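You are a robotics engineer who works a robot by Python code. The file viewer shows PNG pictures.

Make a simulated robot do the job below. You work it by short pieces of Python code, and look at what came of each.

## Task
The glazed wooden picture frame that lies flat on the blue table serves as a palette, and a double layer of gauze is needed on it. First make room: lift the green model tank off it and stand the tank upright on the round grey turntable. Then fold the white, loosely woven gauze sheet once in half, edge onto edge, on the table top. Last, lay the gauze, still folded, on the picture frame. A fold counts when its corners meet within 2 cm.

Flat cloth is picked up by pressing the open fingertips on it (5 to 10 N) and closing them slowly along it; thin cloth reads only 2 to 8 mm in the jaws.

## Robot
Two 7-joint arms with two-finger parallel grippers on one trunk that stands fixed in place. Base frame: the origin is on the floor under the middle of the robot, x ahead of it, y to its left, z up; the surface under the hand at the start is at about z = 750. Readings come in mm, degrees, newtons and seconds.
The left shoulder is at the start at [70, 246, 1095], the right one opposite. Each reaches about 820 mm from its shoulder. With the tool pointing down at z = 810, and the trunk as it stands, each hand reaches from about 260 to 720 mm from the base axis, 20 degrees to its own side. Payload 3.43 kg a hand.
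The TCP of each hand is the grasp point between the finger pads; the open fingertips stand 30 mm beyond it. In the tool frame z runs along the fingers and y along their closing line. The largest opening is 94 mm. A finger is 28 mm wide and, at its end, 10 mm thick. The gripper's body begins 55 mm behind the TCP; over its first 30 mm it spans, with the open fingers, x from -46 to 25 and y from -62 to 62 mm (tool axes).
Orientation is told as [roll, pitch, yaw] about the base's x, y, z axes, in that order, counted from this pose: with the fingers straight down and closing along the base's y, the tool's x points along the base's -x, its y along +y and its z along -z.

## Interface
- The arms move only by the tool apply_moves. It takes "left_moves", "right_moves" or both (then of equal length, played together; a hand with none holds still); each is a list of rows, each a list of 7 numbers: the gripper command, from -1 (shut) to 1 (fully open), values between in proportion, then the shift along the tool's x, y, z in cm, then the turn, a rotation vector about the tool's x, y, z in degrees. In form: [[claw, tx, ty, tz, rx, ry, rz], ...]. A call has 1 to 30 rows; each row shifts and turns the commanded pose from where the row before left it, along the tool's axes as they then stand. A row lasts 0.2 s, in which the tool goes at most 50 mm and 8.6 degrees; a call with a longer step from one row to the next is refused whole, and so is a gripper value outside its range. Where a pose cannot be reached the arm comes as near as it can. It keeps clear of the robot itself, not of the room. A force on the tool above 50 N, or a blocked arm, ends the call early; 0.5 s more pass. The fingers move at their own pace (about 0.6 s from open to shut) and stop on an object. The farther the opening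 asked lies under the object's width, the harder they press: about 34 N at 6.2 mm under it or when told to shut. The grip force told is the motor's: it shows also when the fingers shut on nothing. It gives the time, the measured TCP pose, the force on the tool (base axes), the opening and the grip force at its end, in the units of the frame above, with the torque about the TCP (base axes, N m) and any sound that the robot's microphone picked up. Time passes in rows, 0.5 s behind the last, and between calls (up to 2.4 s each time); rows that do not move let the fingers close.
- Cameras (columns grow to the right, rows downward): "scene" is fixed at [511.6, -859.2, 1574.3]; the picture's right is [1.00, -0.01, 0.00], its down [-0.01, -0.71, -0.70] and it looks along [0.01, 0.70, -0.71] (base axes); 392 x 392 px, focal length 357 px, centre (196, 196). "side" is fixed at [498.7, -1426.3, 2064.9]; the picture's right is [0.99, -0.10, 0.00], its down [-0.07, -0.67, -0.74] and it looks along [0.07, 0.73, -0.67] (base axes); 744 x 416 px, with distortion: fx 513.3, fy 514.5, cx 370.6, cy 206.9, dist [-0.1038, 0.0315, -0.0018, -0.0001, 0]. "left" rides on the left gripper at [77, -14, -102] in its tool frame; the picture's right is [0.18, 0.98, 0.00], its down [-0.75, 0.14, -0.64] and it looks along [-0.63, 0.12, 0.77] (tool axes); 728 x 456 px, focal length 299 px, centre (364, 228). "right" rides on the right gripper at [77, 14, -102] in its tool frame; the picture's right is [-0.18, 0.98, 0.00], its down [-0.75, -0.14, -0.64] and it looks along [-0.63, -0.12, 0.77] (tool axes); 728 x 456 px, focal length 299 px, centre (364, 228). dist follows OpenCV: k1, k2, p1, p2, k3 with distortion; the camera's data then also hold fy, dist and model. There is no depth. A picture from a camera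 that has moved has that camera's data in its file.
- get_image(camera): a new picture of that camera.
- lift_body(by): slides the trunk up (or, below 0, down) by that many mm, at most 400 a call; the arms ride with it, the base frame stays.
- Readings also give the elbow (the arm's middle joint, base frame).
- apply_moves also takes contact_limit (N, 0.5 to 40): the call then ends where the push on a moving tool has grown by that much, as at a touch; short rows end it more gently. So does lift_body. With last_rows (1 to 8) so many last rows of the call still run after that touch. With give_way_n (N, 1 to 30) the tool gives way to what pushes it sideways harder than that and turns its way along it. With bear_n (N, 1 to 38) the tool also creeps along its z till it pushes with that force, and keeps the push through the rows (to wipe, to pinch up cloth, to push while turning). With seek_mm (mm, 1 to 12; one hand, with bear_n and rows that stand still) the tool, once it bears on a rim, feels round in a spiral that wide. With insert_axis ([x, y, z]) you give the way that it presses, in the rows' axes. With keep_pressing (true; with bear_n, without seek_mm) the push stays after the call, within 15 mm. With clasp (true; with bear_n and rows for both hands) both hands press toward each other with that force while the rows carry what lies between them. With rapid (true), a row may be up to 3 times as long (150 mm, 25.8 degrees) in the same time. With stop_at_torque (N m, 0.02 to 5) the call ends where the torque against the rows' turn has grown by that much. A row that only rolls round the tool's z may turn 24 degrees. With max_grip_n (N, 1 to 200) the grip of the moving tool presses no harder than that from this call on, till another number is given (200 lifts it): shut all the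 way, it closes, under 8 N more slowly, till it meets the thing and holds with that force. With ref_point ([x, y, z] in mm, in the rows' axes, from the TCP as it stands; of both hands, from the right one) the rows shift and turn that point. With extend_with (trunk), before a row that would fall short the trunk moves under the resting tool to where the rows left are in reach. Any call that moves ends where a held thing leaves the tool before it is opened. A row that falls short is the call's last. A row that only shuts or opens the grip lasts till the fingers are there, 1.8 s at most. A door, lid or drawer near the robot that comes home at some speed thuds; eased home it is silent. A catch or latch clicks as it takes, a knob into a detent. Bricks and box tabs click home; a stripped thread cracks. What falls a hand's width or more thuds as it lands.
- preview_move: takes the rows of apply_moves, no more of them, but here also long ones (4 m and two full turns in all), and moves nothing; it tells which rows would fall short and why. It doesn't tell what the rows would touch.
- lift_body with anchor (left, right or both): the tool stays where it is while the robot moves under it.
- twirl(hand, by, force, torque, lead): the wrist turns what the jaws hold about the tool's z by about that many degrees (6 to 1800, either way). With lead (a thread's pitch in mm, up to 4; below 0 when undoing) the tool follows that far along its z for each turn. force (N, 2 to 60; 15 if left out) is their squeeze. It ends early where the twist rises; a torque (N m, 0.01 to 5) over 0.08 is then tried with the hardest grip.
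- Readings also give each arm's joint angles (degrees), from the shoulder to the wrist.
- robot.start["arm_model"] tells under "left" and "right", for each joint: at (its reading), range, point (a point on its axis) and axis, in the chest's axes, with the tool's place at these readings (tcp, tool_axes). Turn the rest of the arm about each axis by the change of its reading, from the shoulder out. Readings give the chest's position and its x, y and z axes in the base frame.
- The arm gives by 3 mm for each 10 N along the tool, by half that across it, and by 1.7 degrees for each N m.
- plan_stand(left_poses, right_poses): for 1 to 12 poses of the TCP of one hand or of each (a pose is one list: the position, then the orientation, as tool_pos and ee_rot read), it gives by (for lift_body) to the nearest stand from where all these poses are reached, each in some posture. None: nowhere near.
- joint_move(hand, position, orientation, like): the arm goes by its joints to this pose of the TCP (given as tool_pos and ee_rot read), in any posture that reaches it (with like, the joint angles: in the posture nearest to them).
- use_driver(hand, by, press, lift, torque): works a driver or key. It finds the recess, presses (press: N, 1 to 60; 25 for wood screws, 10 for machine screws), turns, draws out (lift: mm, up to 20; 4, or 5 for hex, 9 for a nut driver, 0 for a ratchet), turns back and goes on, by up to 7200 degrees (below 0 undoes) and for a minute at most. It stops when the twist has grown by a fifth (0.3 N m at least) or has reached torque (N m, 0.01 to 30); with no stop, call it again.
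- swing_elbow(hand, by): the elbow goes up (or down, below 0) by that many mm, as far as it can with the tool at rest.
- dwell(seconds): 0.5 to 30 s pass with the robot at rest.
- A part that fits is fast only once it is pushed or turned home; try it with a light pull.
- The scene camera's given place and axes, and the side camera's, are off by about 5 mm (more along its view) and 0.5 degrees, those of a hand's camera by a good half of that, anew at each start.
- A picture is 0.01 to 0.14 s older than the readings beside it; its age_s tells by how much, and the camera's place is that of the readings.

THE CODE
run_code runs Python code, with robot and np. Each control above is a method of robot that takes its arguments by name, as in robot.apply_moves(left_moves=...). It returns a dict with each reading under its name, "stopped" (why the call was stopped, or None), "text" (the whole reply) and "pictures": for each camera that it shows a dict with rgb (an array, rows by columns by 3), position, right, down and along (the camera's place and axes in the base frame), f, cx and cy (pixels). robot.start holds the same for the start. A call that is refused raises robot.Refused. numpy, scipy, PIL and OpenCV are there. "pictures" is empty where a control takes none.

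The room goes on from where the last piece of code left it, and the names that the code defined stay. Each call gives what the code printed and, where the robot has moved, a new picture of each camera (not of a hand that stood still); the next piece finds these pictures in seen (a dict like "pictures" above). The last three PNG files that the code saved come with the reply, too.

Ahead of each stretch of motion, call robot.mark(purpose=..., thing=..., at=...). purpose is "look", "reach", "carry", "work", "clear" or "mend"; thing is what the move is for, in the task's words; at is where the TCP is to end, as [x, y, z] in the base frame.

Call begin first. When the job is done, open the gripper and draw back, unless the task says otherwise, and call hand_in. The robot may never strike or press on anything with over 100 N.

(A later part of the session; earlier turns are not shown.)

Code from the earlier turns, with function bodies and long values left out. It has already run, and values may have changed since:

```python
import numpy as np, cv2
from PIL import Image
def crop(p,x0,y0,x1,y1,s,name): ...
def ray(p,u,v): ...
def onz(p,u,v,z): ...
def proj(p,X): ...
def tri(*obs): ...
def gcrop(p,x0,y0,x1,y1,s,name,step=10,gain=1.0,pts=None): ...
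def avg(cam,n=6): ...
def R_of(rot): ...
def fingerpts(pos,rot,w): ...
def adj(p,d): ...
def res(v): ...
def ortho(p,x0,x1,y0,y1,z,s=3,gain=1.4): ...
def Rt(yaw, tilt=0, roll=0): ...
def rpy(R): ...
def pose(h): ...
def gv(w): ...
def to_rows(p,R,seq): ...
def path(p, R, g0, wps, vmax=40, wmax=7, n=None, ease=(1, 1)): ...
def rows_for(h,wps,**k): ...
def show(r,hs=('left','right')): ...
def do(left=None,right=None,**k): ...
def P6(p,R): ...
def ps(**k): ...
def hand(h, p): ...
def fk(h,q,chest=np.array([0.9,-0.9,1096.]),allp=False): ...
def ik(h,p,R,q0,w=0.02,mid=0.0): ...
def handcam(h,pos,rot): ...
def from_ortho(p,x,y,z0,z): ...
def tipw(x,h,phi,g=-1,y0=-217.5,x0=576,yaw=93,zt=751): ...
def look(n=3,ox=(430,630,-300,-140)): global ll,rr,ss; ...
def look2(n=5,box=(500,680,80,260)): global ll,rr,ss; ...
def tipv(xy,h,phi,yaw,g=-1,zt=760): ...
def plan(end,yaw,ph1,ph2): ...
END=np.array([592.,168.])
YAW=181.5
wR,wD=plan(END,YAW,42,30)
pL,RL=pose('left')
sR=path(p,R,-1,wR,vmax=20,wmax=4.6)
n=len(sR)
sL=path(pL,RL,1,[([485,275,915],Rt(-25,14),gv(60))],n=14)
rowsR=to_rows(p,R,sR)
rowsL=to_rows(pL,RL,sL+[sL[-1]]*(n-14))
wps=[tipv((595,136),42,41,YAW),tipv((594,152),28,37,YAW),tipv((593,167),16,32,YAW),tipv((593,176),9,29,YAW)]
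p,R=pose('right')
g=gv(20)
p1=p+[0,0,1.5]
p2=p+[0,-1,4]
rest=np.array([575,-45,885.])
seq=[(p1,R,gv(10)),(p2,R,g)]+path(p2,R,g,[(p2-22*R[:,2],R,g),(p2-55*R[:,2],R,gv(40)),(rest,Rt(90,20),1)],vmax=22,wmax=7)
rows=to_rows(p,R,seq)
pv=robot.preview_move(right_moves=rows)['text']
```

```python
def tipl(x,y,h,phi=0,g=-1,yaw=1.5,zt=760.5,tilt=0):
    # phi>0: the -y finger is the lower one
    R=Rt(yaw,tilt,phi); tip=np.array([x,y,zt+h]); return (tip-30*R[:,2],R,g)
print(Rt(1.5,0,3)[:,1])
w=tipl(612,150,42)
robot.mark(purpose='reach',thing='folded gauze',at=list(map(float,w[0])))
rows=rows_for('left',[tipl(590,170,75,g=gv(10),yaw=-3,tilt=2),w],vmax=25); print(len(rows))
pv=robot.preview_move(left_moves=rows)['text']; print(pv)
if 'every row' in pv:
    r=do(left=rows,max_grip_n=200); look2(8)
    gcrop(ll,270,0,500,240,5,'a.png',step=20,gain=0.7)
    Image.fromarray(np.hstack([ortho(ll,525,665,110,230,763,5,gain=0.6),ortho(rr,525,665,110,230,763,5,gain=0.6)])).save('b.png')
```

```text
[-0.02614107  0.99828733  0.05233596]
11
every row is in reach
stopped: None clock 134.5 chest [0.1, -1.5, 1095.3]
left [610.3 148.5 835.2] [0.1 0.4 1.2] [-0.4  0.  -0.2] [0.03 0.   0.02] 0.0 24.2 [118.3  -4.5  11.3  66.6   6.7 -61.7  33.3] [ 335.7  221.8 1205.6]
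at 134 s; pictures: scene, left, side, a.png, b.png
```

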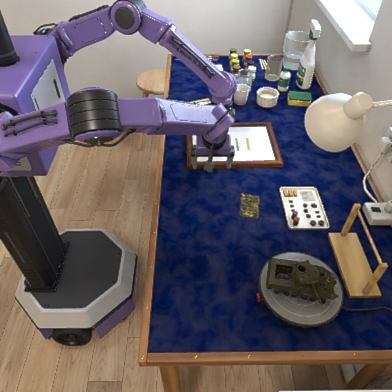

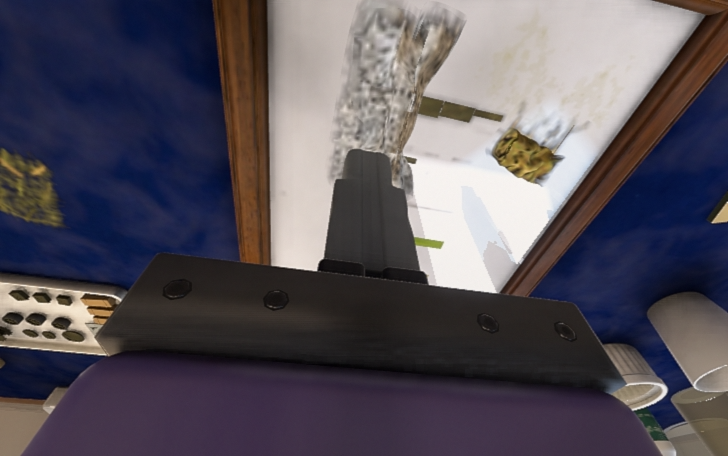

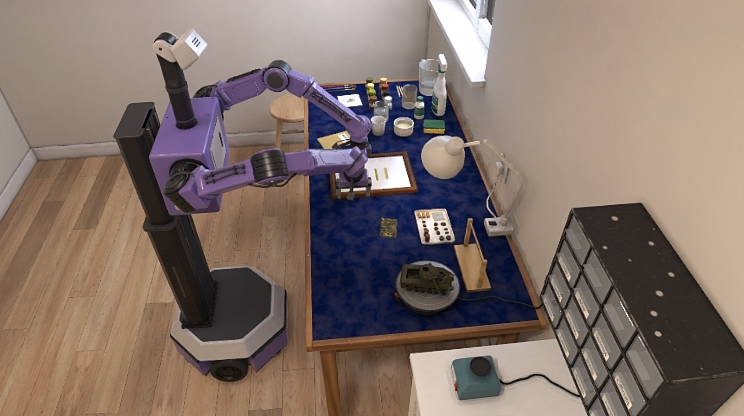

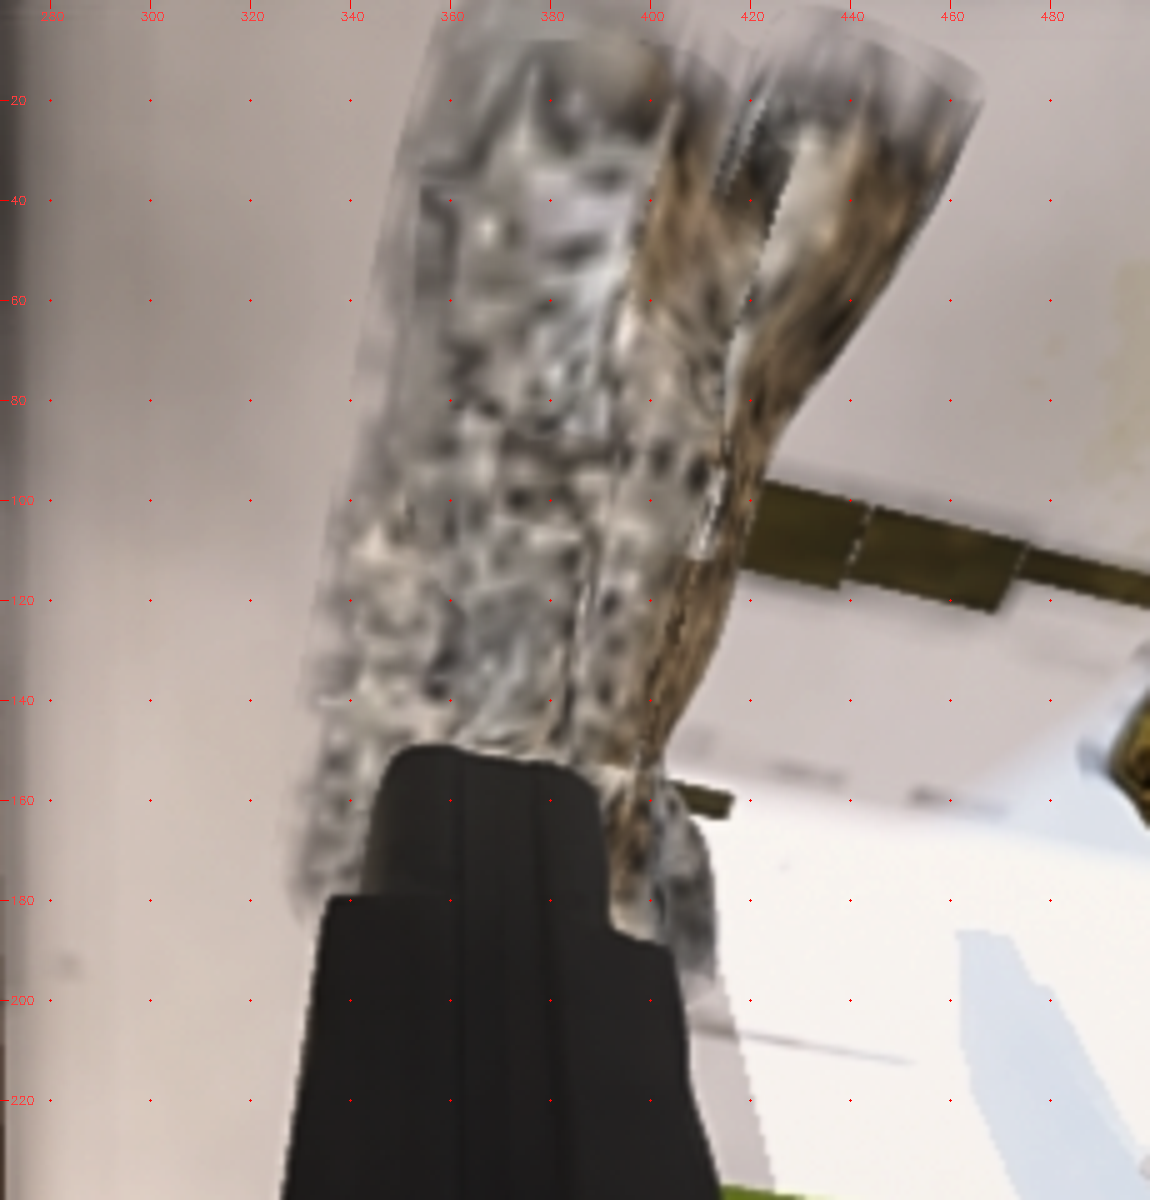

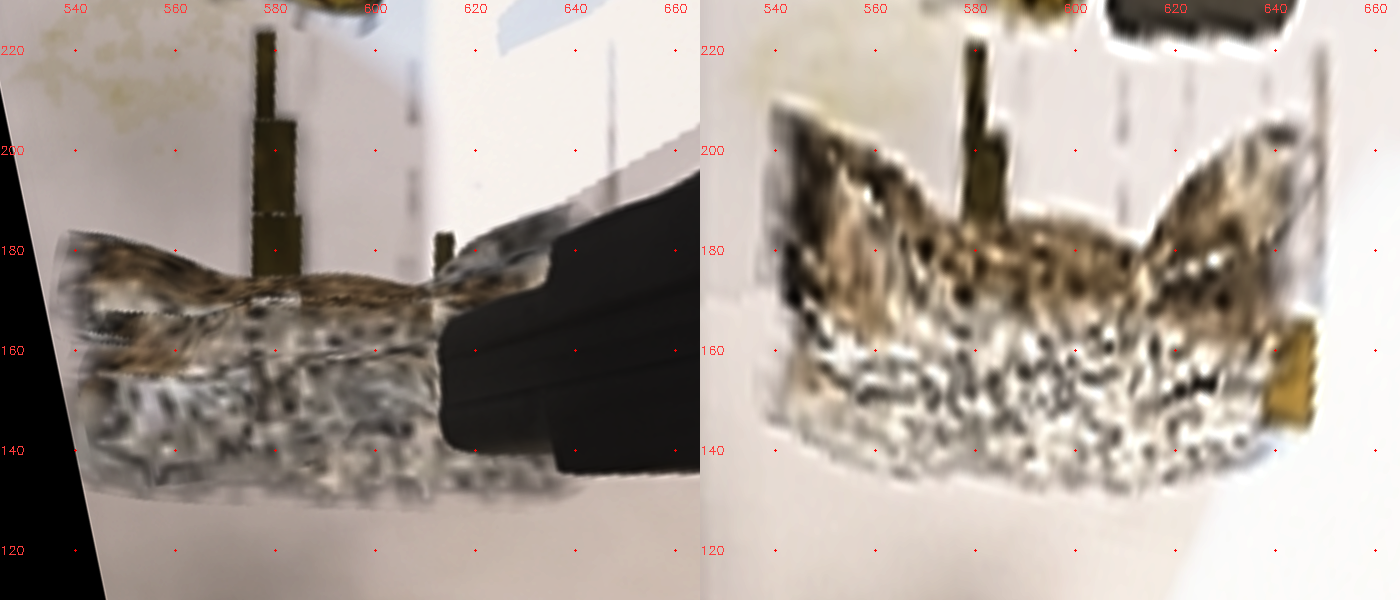

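```python
def stroke(x,y,W,phi=2.0,F=4,sgn=1,yaw=1.5,via=()):
    # the -y finger (sgn=1) or the +y finger (sgn=-1) holds, the other slides out
    w=tipl(x,y,7.5,sgn*phi,-1,yaw)
    robot.mark(purpose='reach',thing='folded gauze',at=list(map(float,w[0])))
    r=do(left=rows_for('left',list(via)+[tipl(x,y,20,sgn*phi,-1,yaw),w],vmax=12))
    if r['stopped']: return r
    robot.mark(purpose='work',thing='folded gauze',at=list(map(float,w[0]+w[1][:,1]*sgn*W/2-[0,0,6])))
    n=int(round(W/4))
    rows=[[-1,0,0,0,0,0,0]]*5+[[gv(4*i),0,0.2*sgn,0,0,0,0] for i in range(1,n+1)]+[[gv(4*n),0,0,0,0,0,0]]
    return do(left=rows,bear_n=F)
def view():
    look2(8)
    gcrop(ll,200,0,500,260,4,'a.png',step=20,gain=0.7)
    Image.fromarray(np.hstack([ortho(ll,525,665,110,240,763,5,gain=0.6),ortho(rr,525,665,110,240,763,5,gain=0.6)])).save('b.png')
r=stroke(592,146.5,52); view()
```

```text
stopped: None clock 136.1 chest [0.2, -1.4, 1095.3]
left [592.7 145.7 797.2] [ 1.9 -0.1  1.4] [-0.2 -0.6  0. ] [-0.03 -0.02  0.  ] 0.0 23.8 [116.5  -7.    9.5  70.7   4.2 -54.2  33.5] [ 339.8  205.3 1195.2]
stopped: None clock 140.3 chest [-0.3, -0.6, 1094.5]
left [591.5 170.4 793. ] [ 1.4 -0.3  1.4] [0.6 0.2 3.5] [-0.15  0.03  0.  ] 52.5 0.0 [116.8  -3.9   8.7  72.5   3.2 -52.2  30.1] [ 340.6  220.  1196.2]
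at 140 s; pictures: scene, left, side, a.png, b.png
```

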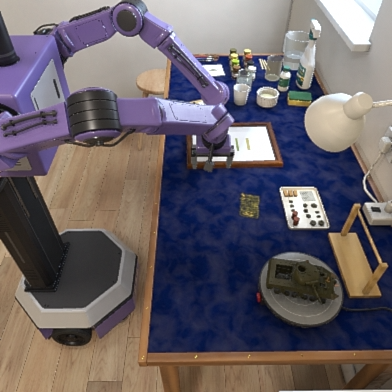

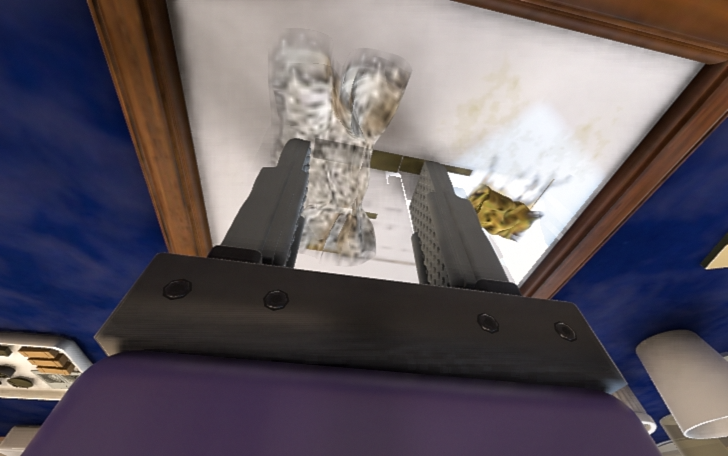

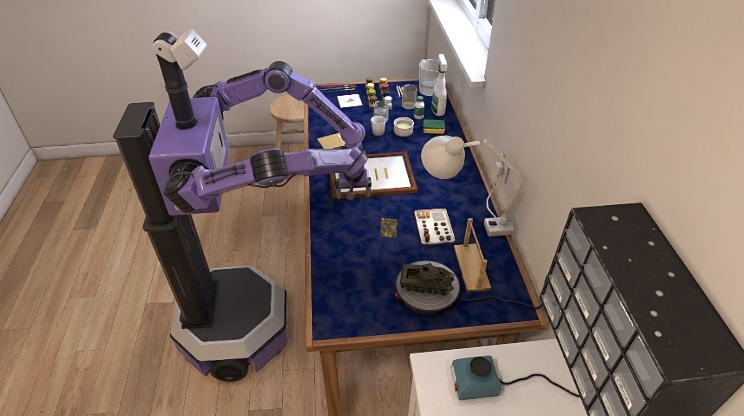

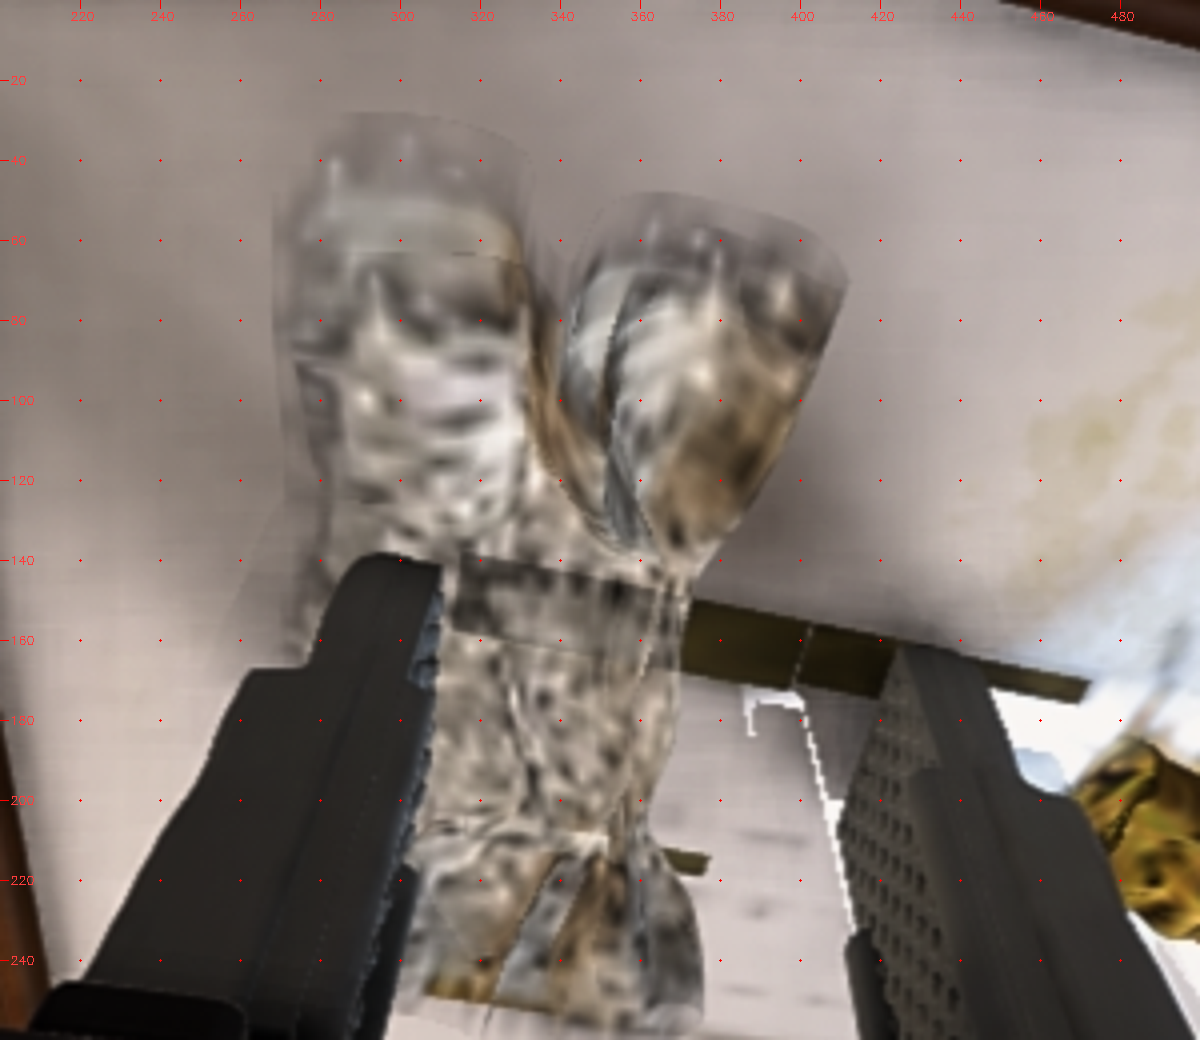

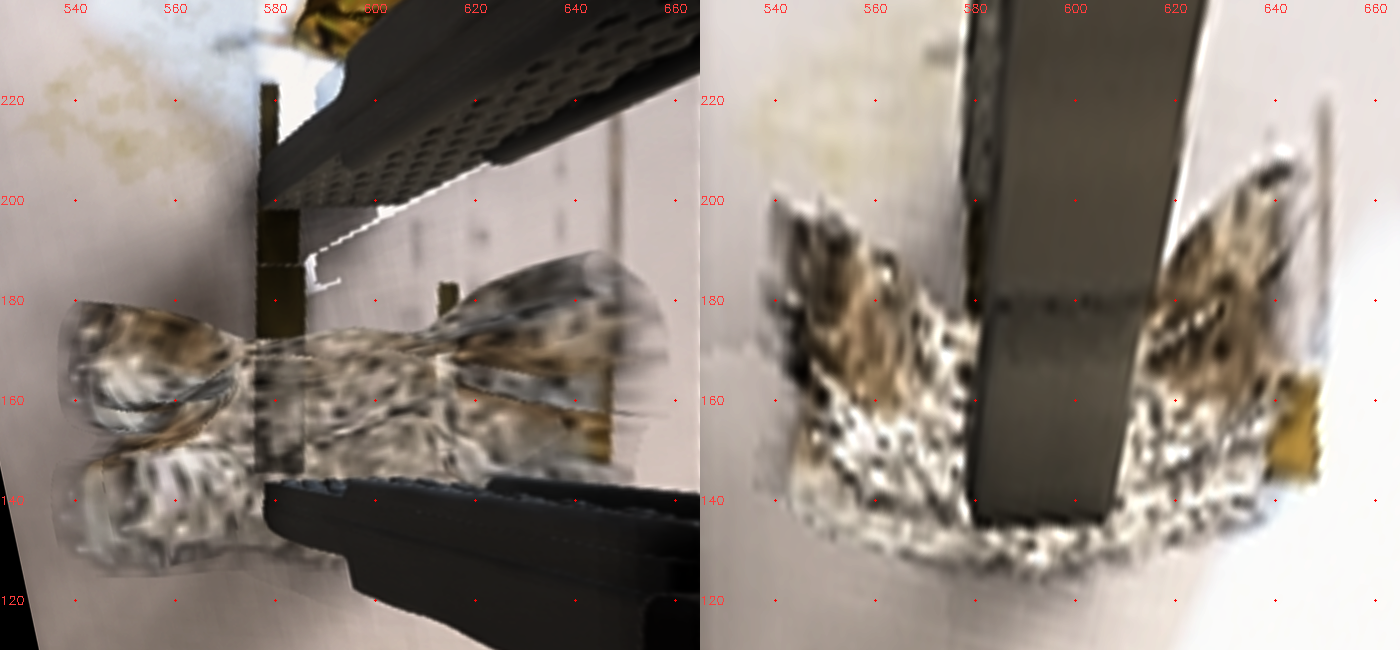

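```python
p,R=pose('left'); g=gv(22)
w=tipl(552,153,9,0,g)
robot.mark(purpose='reach',thing='folded gauze',at=list(map(float,w[0])))
wps=[(p+[0,0,14],R,gv(50)),tipl(570,160,28,0,gv(26)),tipl(552,153,22,0,g),w]
r=do(left=rows_for('left',wps,vmax=11)); view()
```

```text
stopped: None clock 142.4 chest [0.5, -1.2, 1095.3]
left [552.5 153.9 797.4] [ 0.8 -0.1  1.8] [ 0.3 -0.7  0.7] [ 0.02 -0.01  0.01] 21.4 0.1 [123.3  -5.6   9.7  84.3   2.8 -45.8  30.8] [ 326.2  214.8 1228.9]
at 142 s; pictures: scene, left, side, a.png, b.png
```

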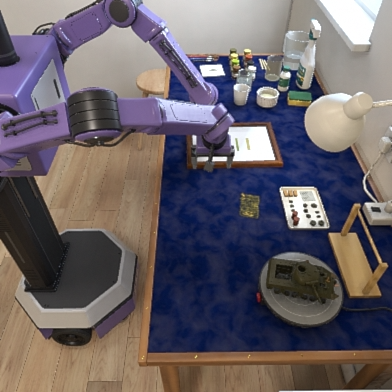

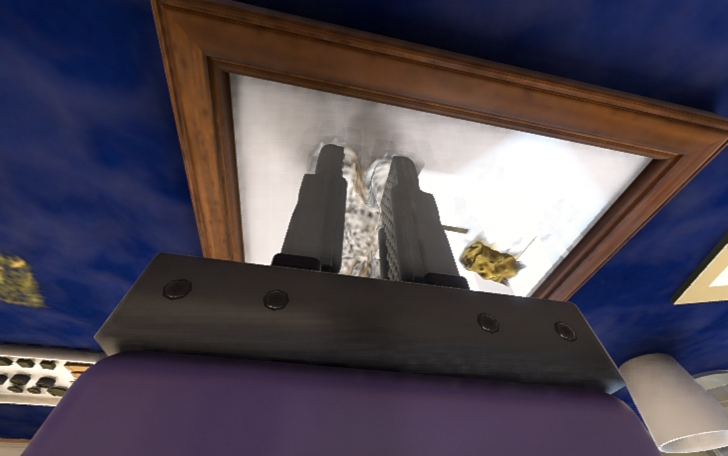

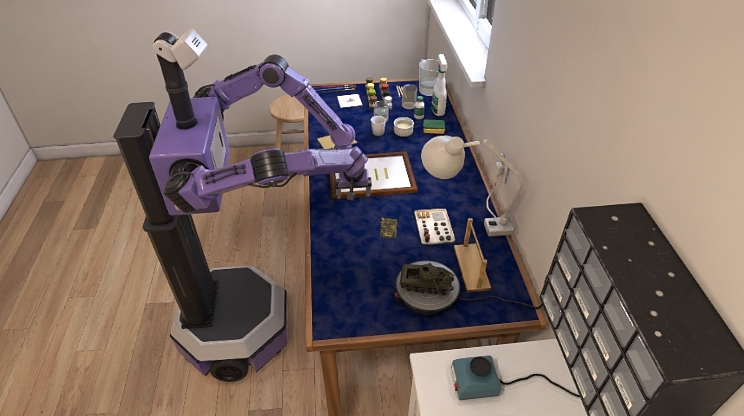

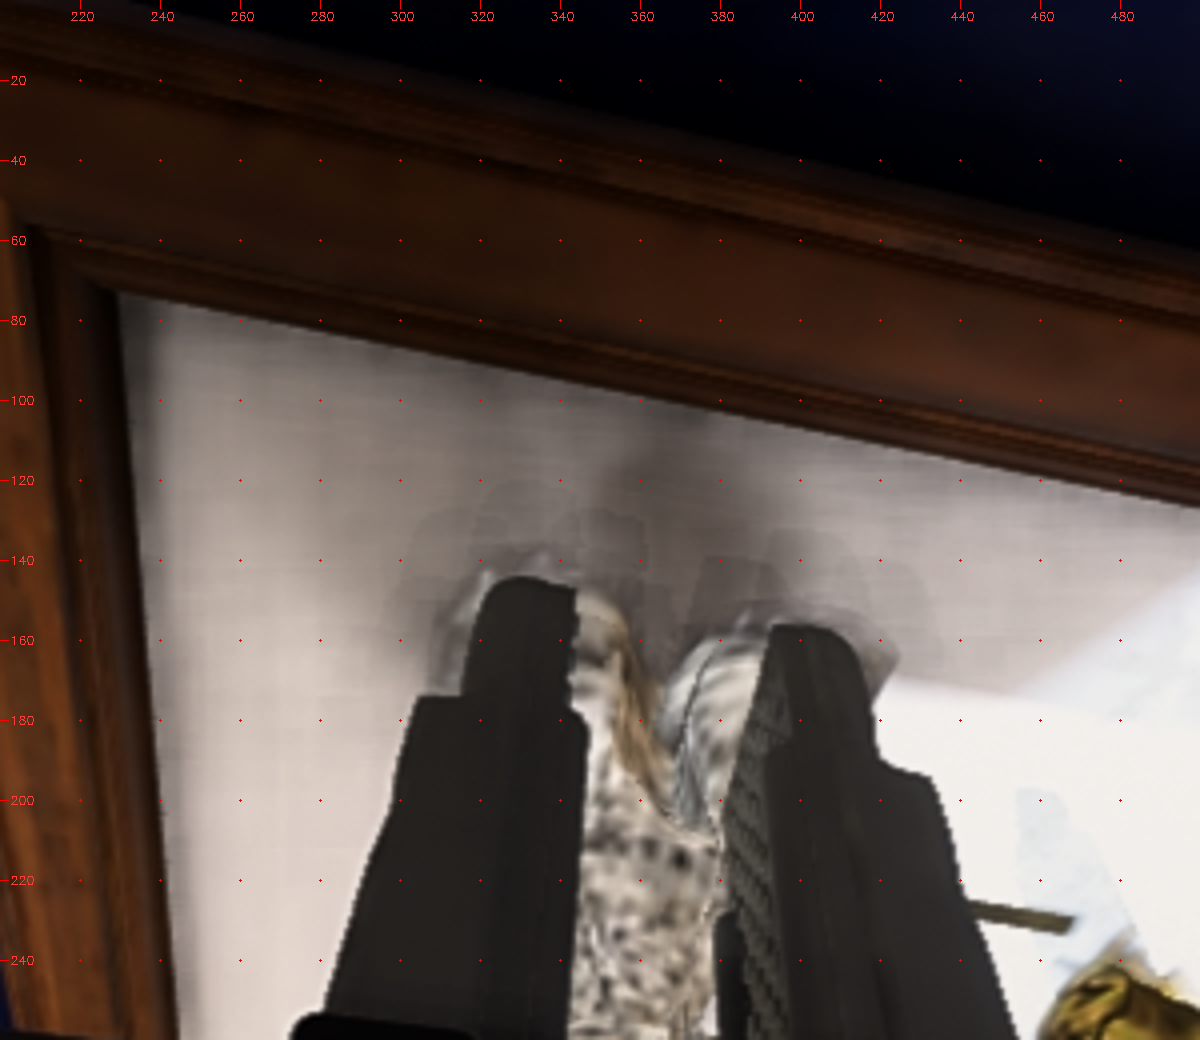

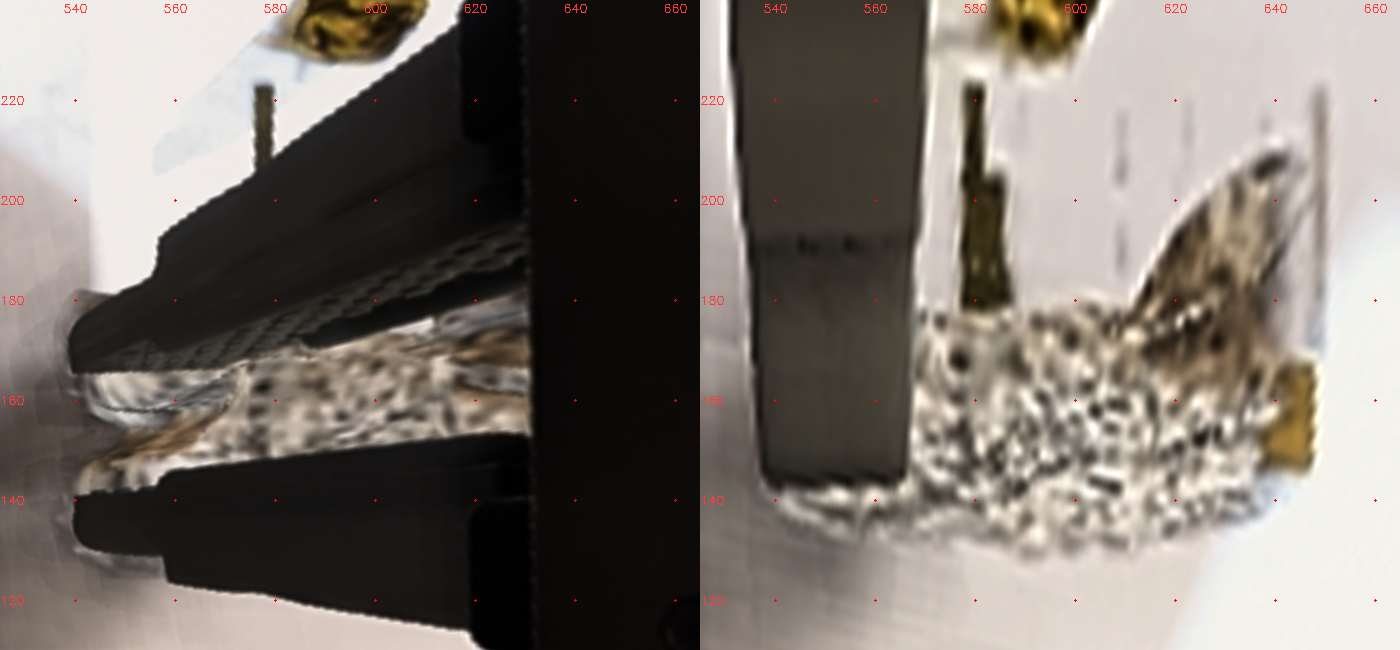

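```python
g=gv(22)
robot.mark(purpose='work',thing='folded gauze',at=[552.,154.,792.])
rows=[[g,0,0,0,0.7,0,0]]+[[g,0,0,0,0,0,0]]*5+[[gv(w),0,0.01,0,0,0,0] for w in (25.5,29,32.5,36,39.5,43)]+[[gv(43),0,0,0,0,0,0]]
r=do(left=rows,bear_n=6); view()
```

```text
stopped: None clock 145.1 chest [-1.3, -0.2, 1094.8]
left [553.6 154.1 791.9] [-0.1  0.2  1.8] [ 0.6 -1.6  6.4] [ 0.06 -0.02  0.02] 42.5 0.0 [122.2  -5.    9.9  83.7   2.8 -45.3  30.1] [ 331.6  215.3 1224. ]
at 145 s; pictures: scene, left, side, a.png, b.png
```

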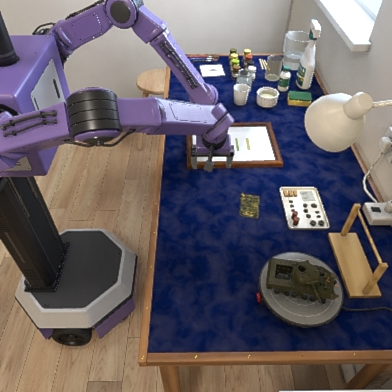

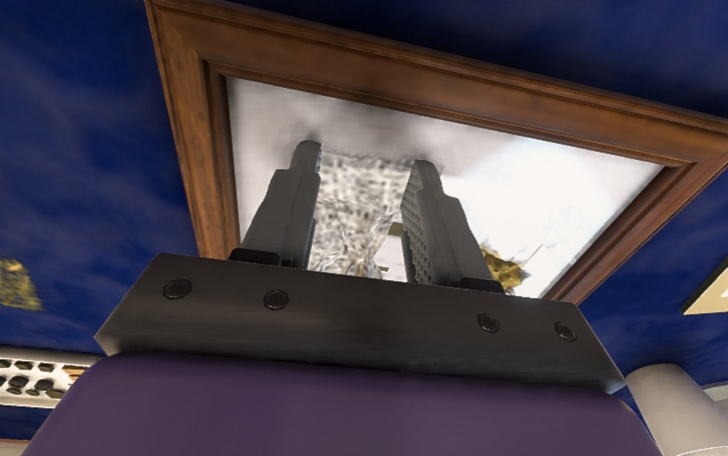

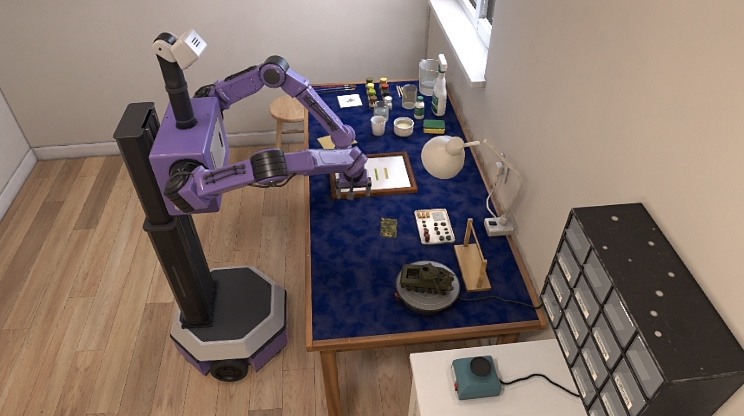

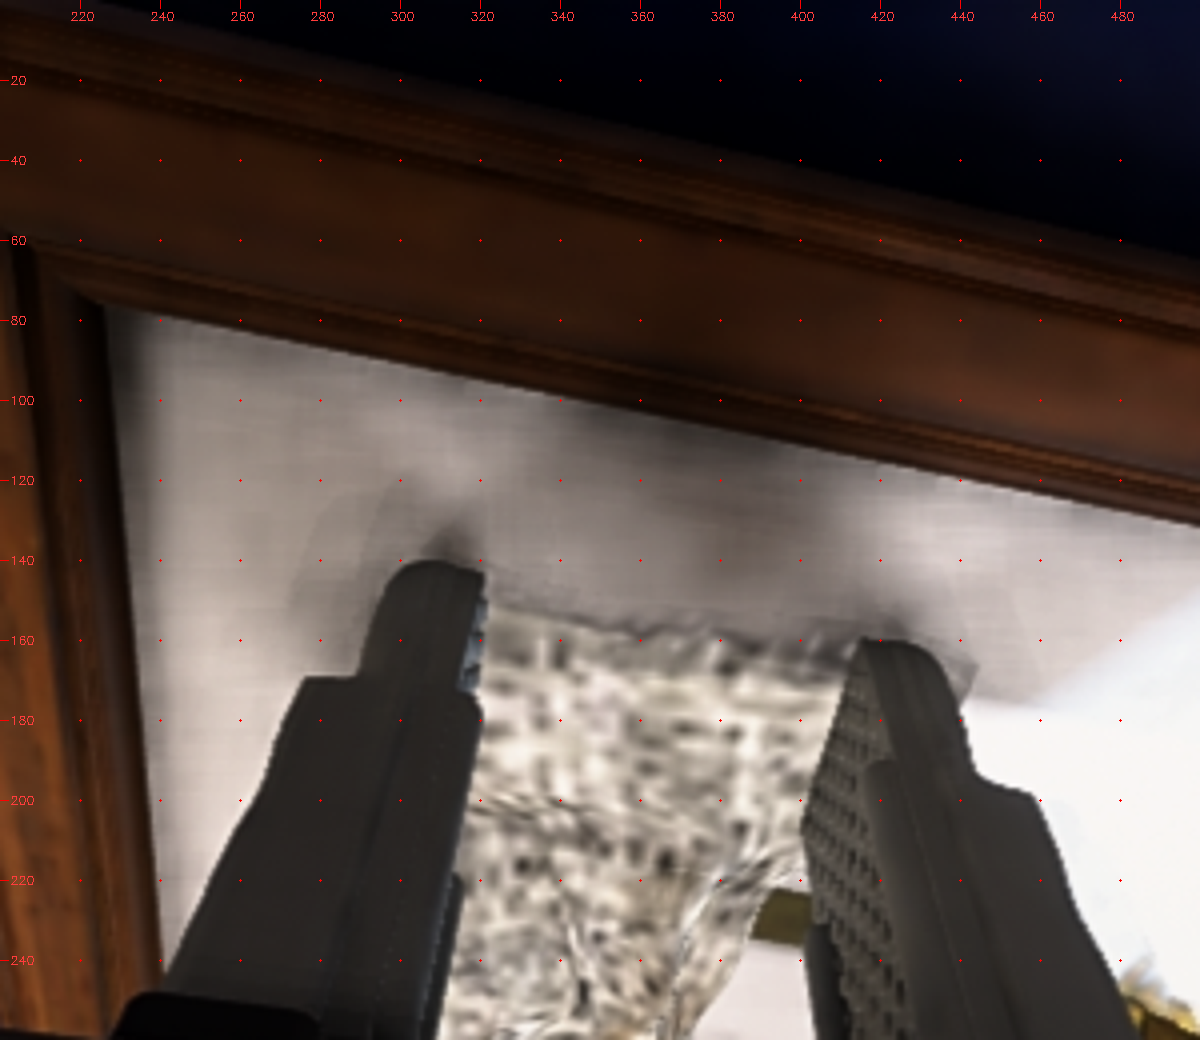

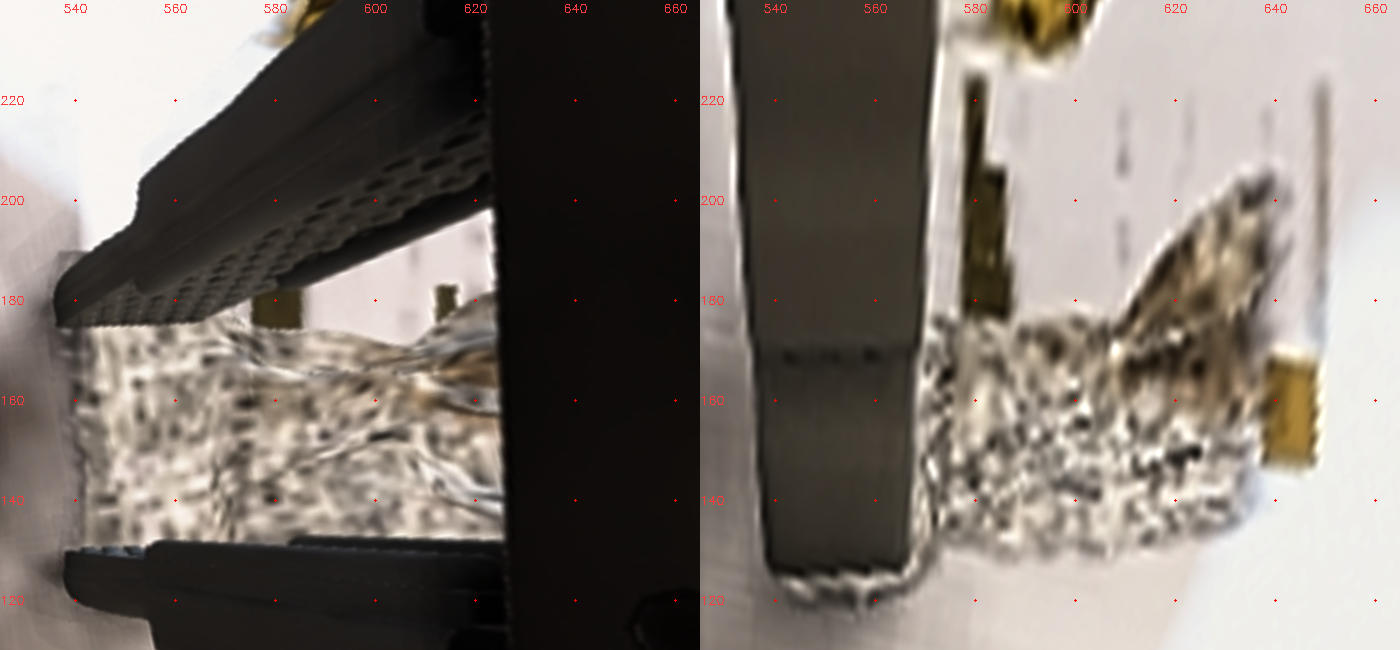

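```python
p,R=pose('left'); g=gv(22)
w=tipl(622,158,26,0,g)
robot.mark(purpose='reach',thing='folded gauze',at=list(map(float,tipl(624,158,2,0,g)[0])))
wps=[(p+[0,0,14],R,gv(43)),tipl(585,156,32,0,gv(30)),w]
r=do(left=rows_for('left',wps,vmax=14)); view()
```

```text
stopped: None clock 147.6 chest [0.3, 0.2, 1095.2]
left [622.1 158.9 816.1] [0.  0.  1.7] [-0.4  0.3  0.1] [-0.01  0.01  0.01] 22.8 0.2 [114.   -3.9  10.1  62.1   7.  -61.3  31.8] [ 344.3  221.4 1184.6]
at 148 s; pictures: scene, left, side, a.png, b.png
```

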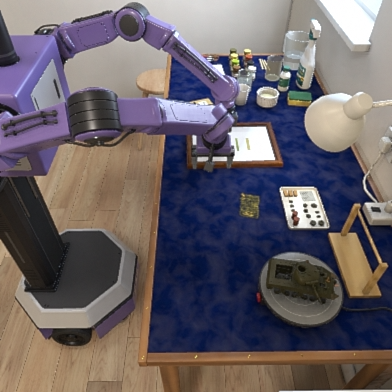

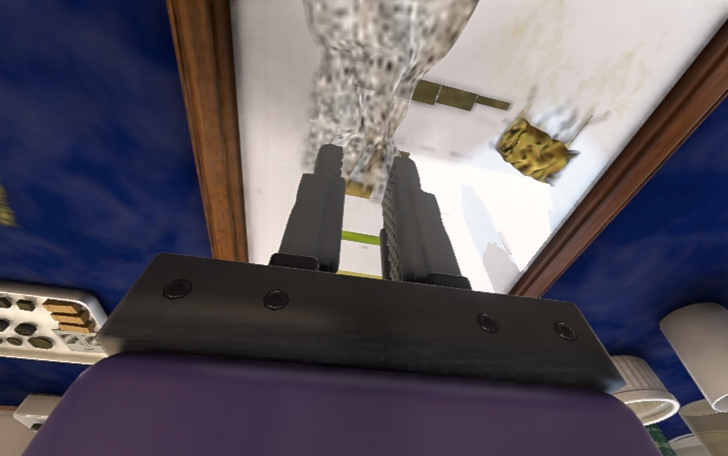

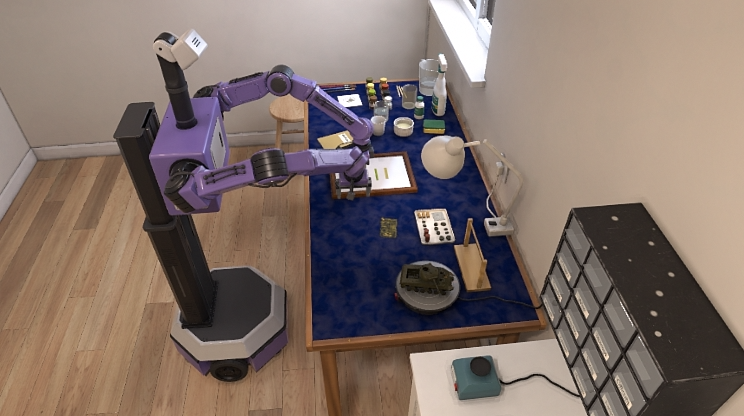

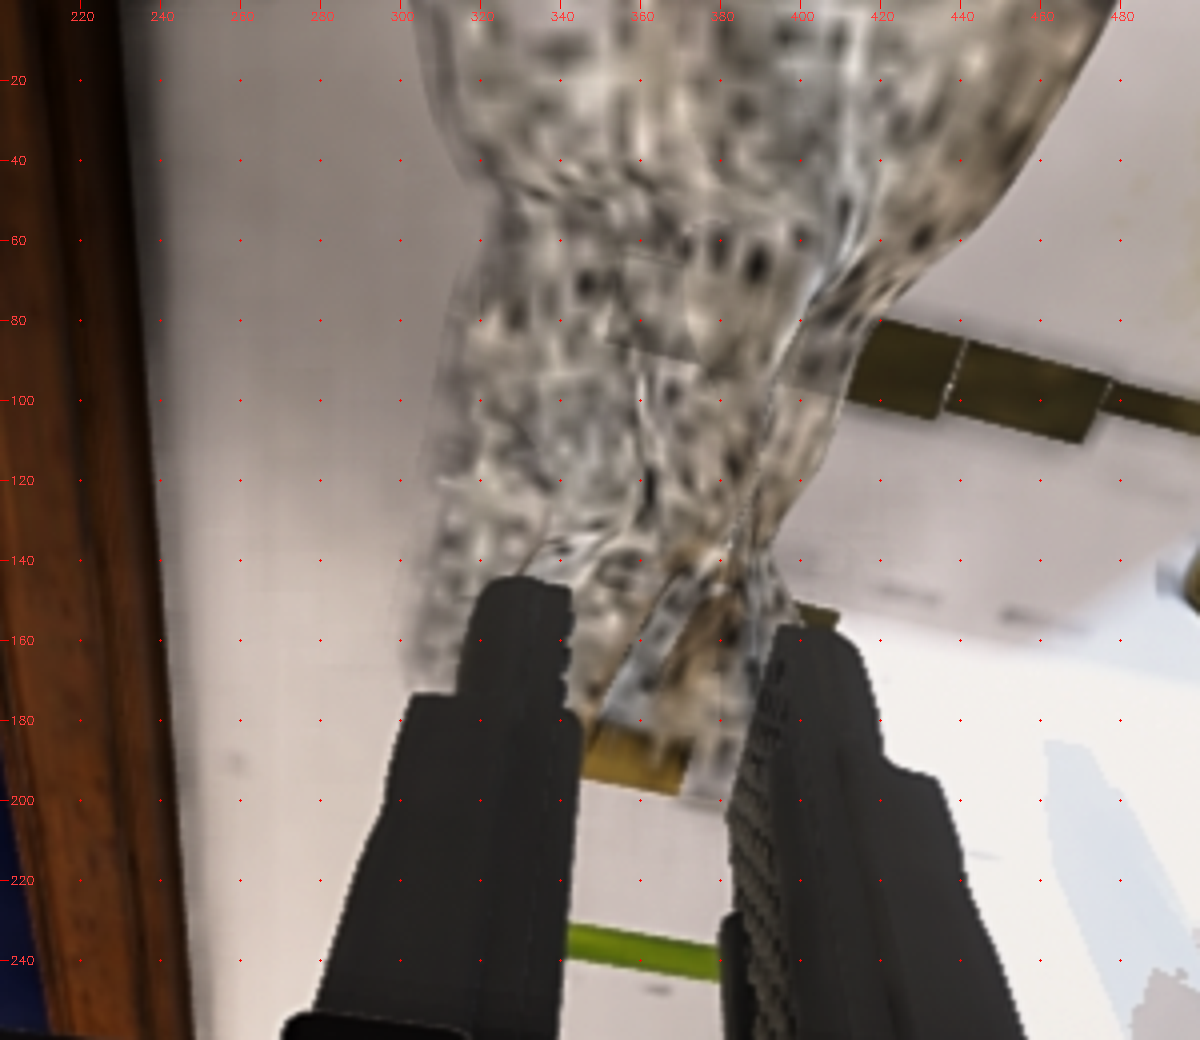

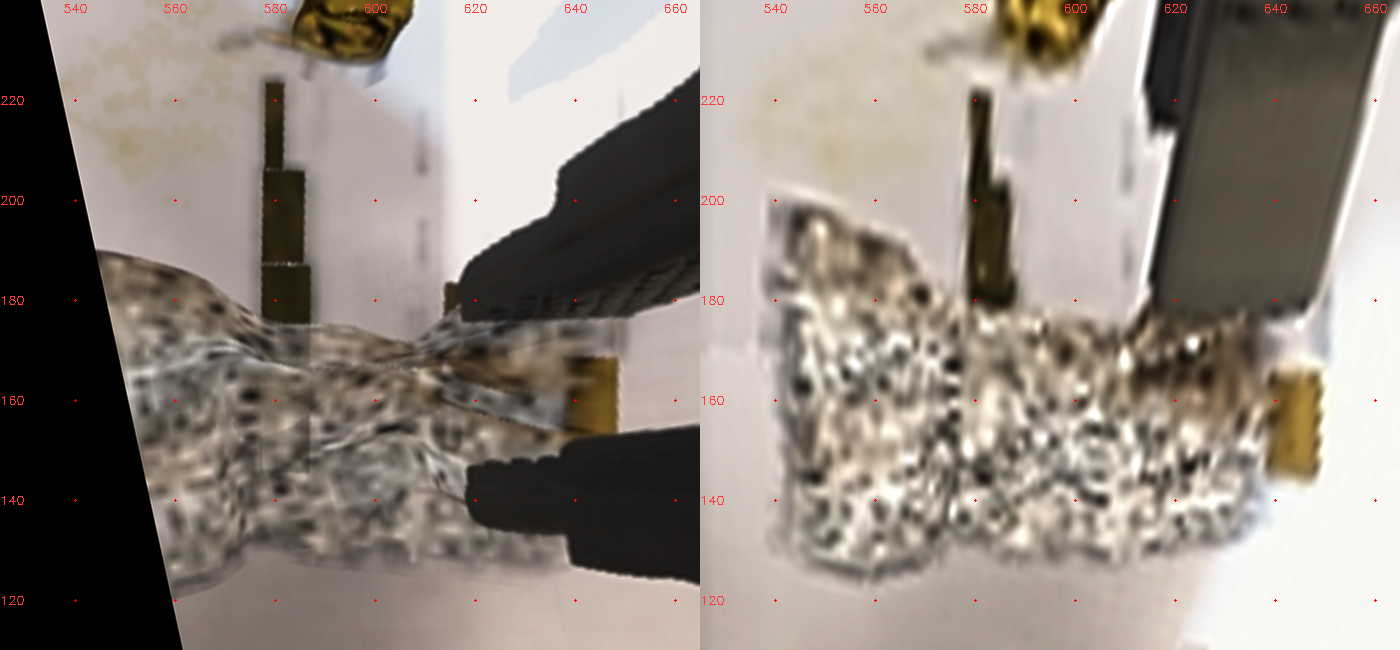

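```python
def spread(x,y,w0,w1,via=(),phi=0,F=6):
    g=gv(w0); w=tipl(x,y,8,phi,g)
    robot.mark(purpose='reach',thing='folded gauze',at=list(map(float,w[0])))
    r=do(left=rows_for('left',list(via)+[w],vmax=11))
    if r['stopped']: return r
    robot.mark(purpose='work',thing='folded gauze',at=list(map(float,w[0]-[0,0,7])))
    n=int((w1-w0)//3.3)
    rows=[[g,0,0,0,0,0,0]]*6+[[gv(w),0,0.005,0,0,0,0] for w in np.linspace(w0,w1,n+1)[1:]]+[[gv(w1),0,0,0,0,0,0]]
    return do(left=rows,bear_n=F)
r=spread(625,155.5,22,43,via=[tipl(625,155.5,18,0,gv(22))]); view()
```

```text
stopped: None clock 148.8 chest [0.4, 0.3, 1095.2]
left [623.7 155.3 797. ] [-0.2  0.   1.1] [0.2 0.1 0.4] [-0.02  0.   -0.01] 22.8 0.1 [110.8  -4.6  10.   59.4   6.7 -60.7  31.4] [ 349.5  217.9 1173. ]
stopped: None clock 151.5 chest [-1.4, 0.2, 1095.4]
left [623.8 155.4 792.9] [-0.1 -0.3  1.2] [0.5 0.  6.8] [-0.01  0.04  0.01] 42.3 0.1 [110.2  -4.7   9.7  59.2   6.4 -59.9  31.1] [ 349.8  215.2 1167.3]
at 152 s; pictures: scene, left, side, a.png, b.png
```

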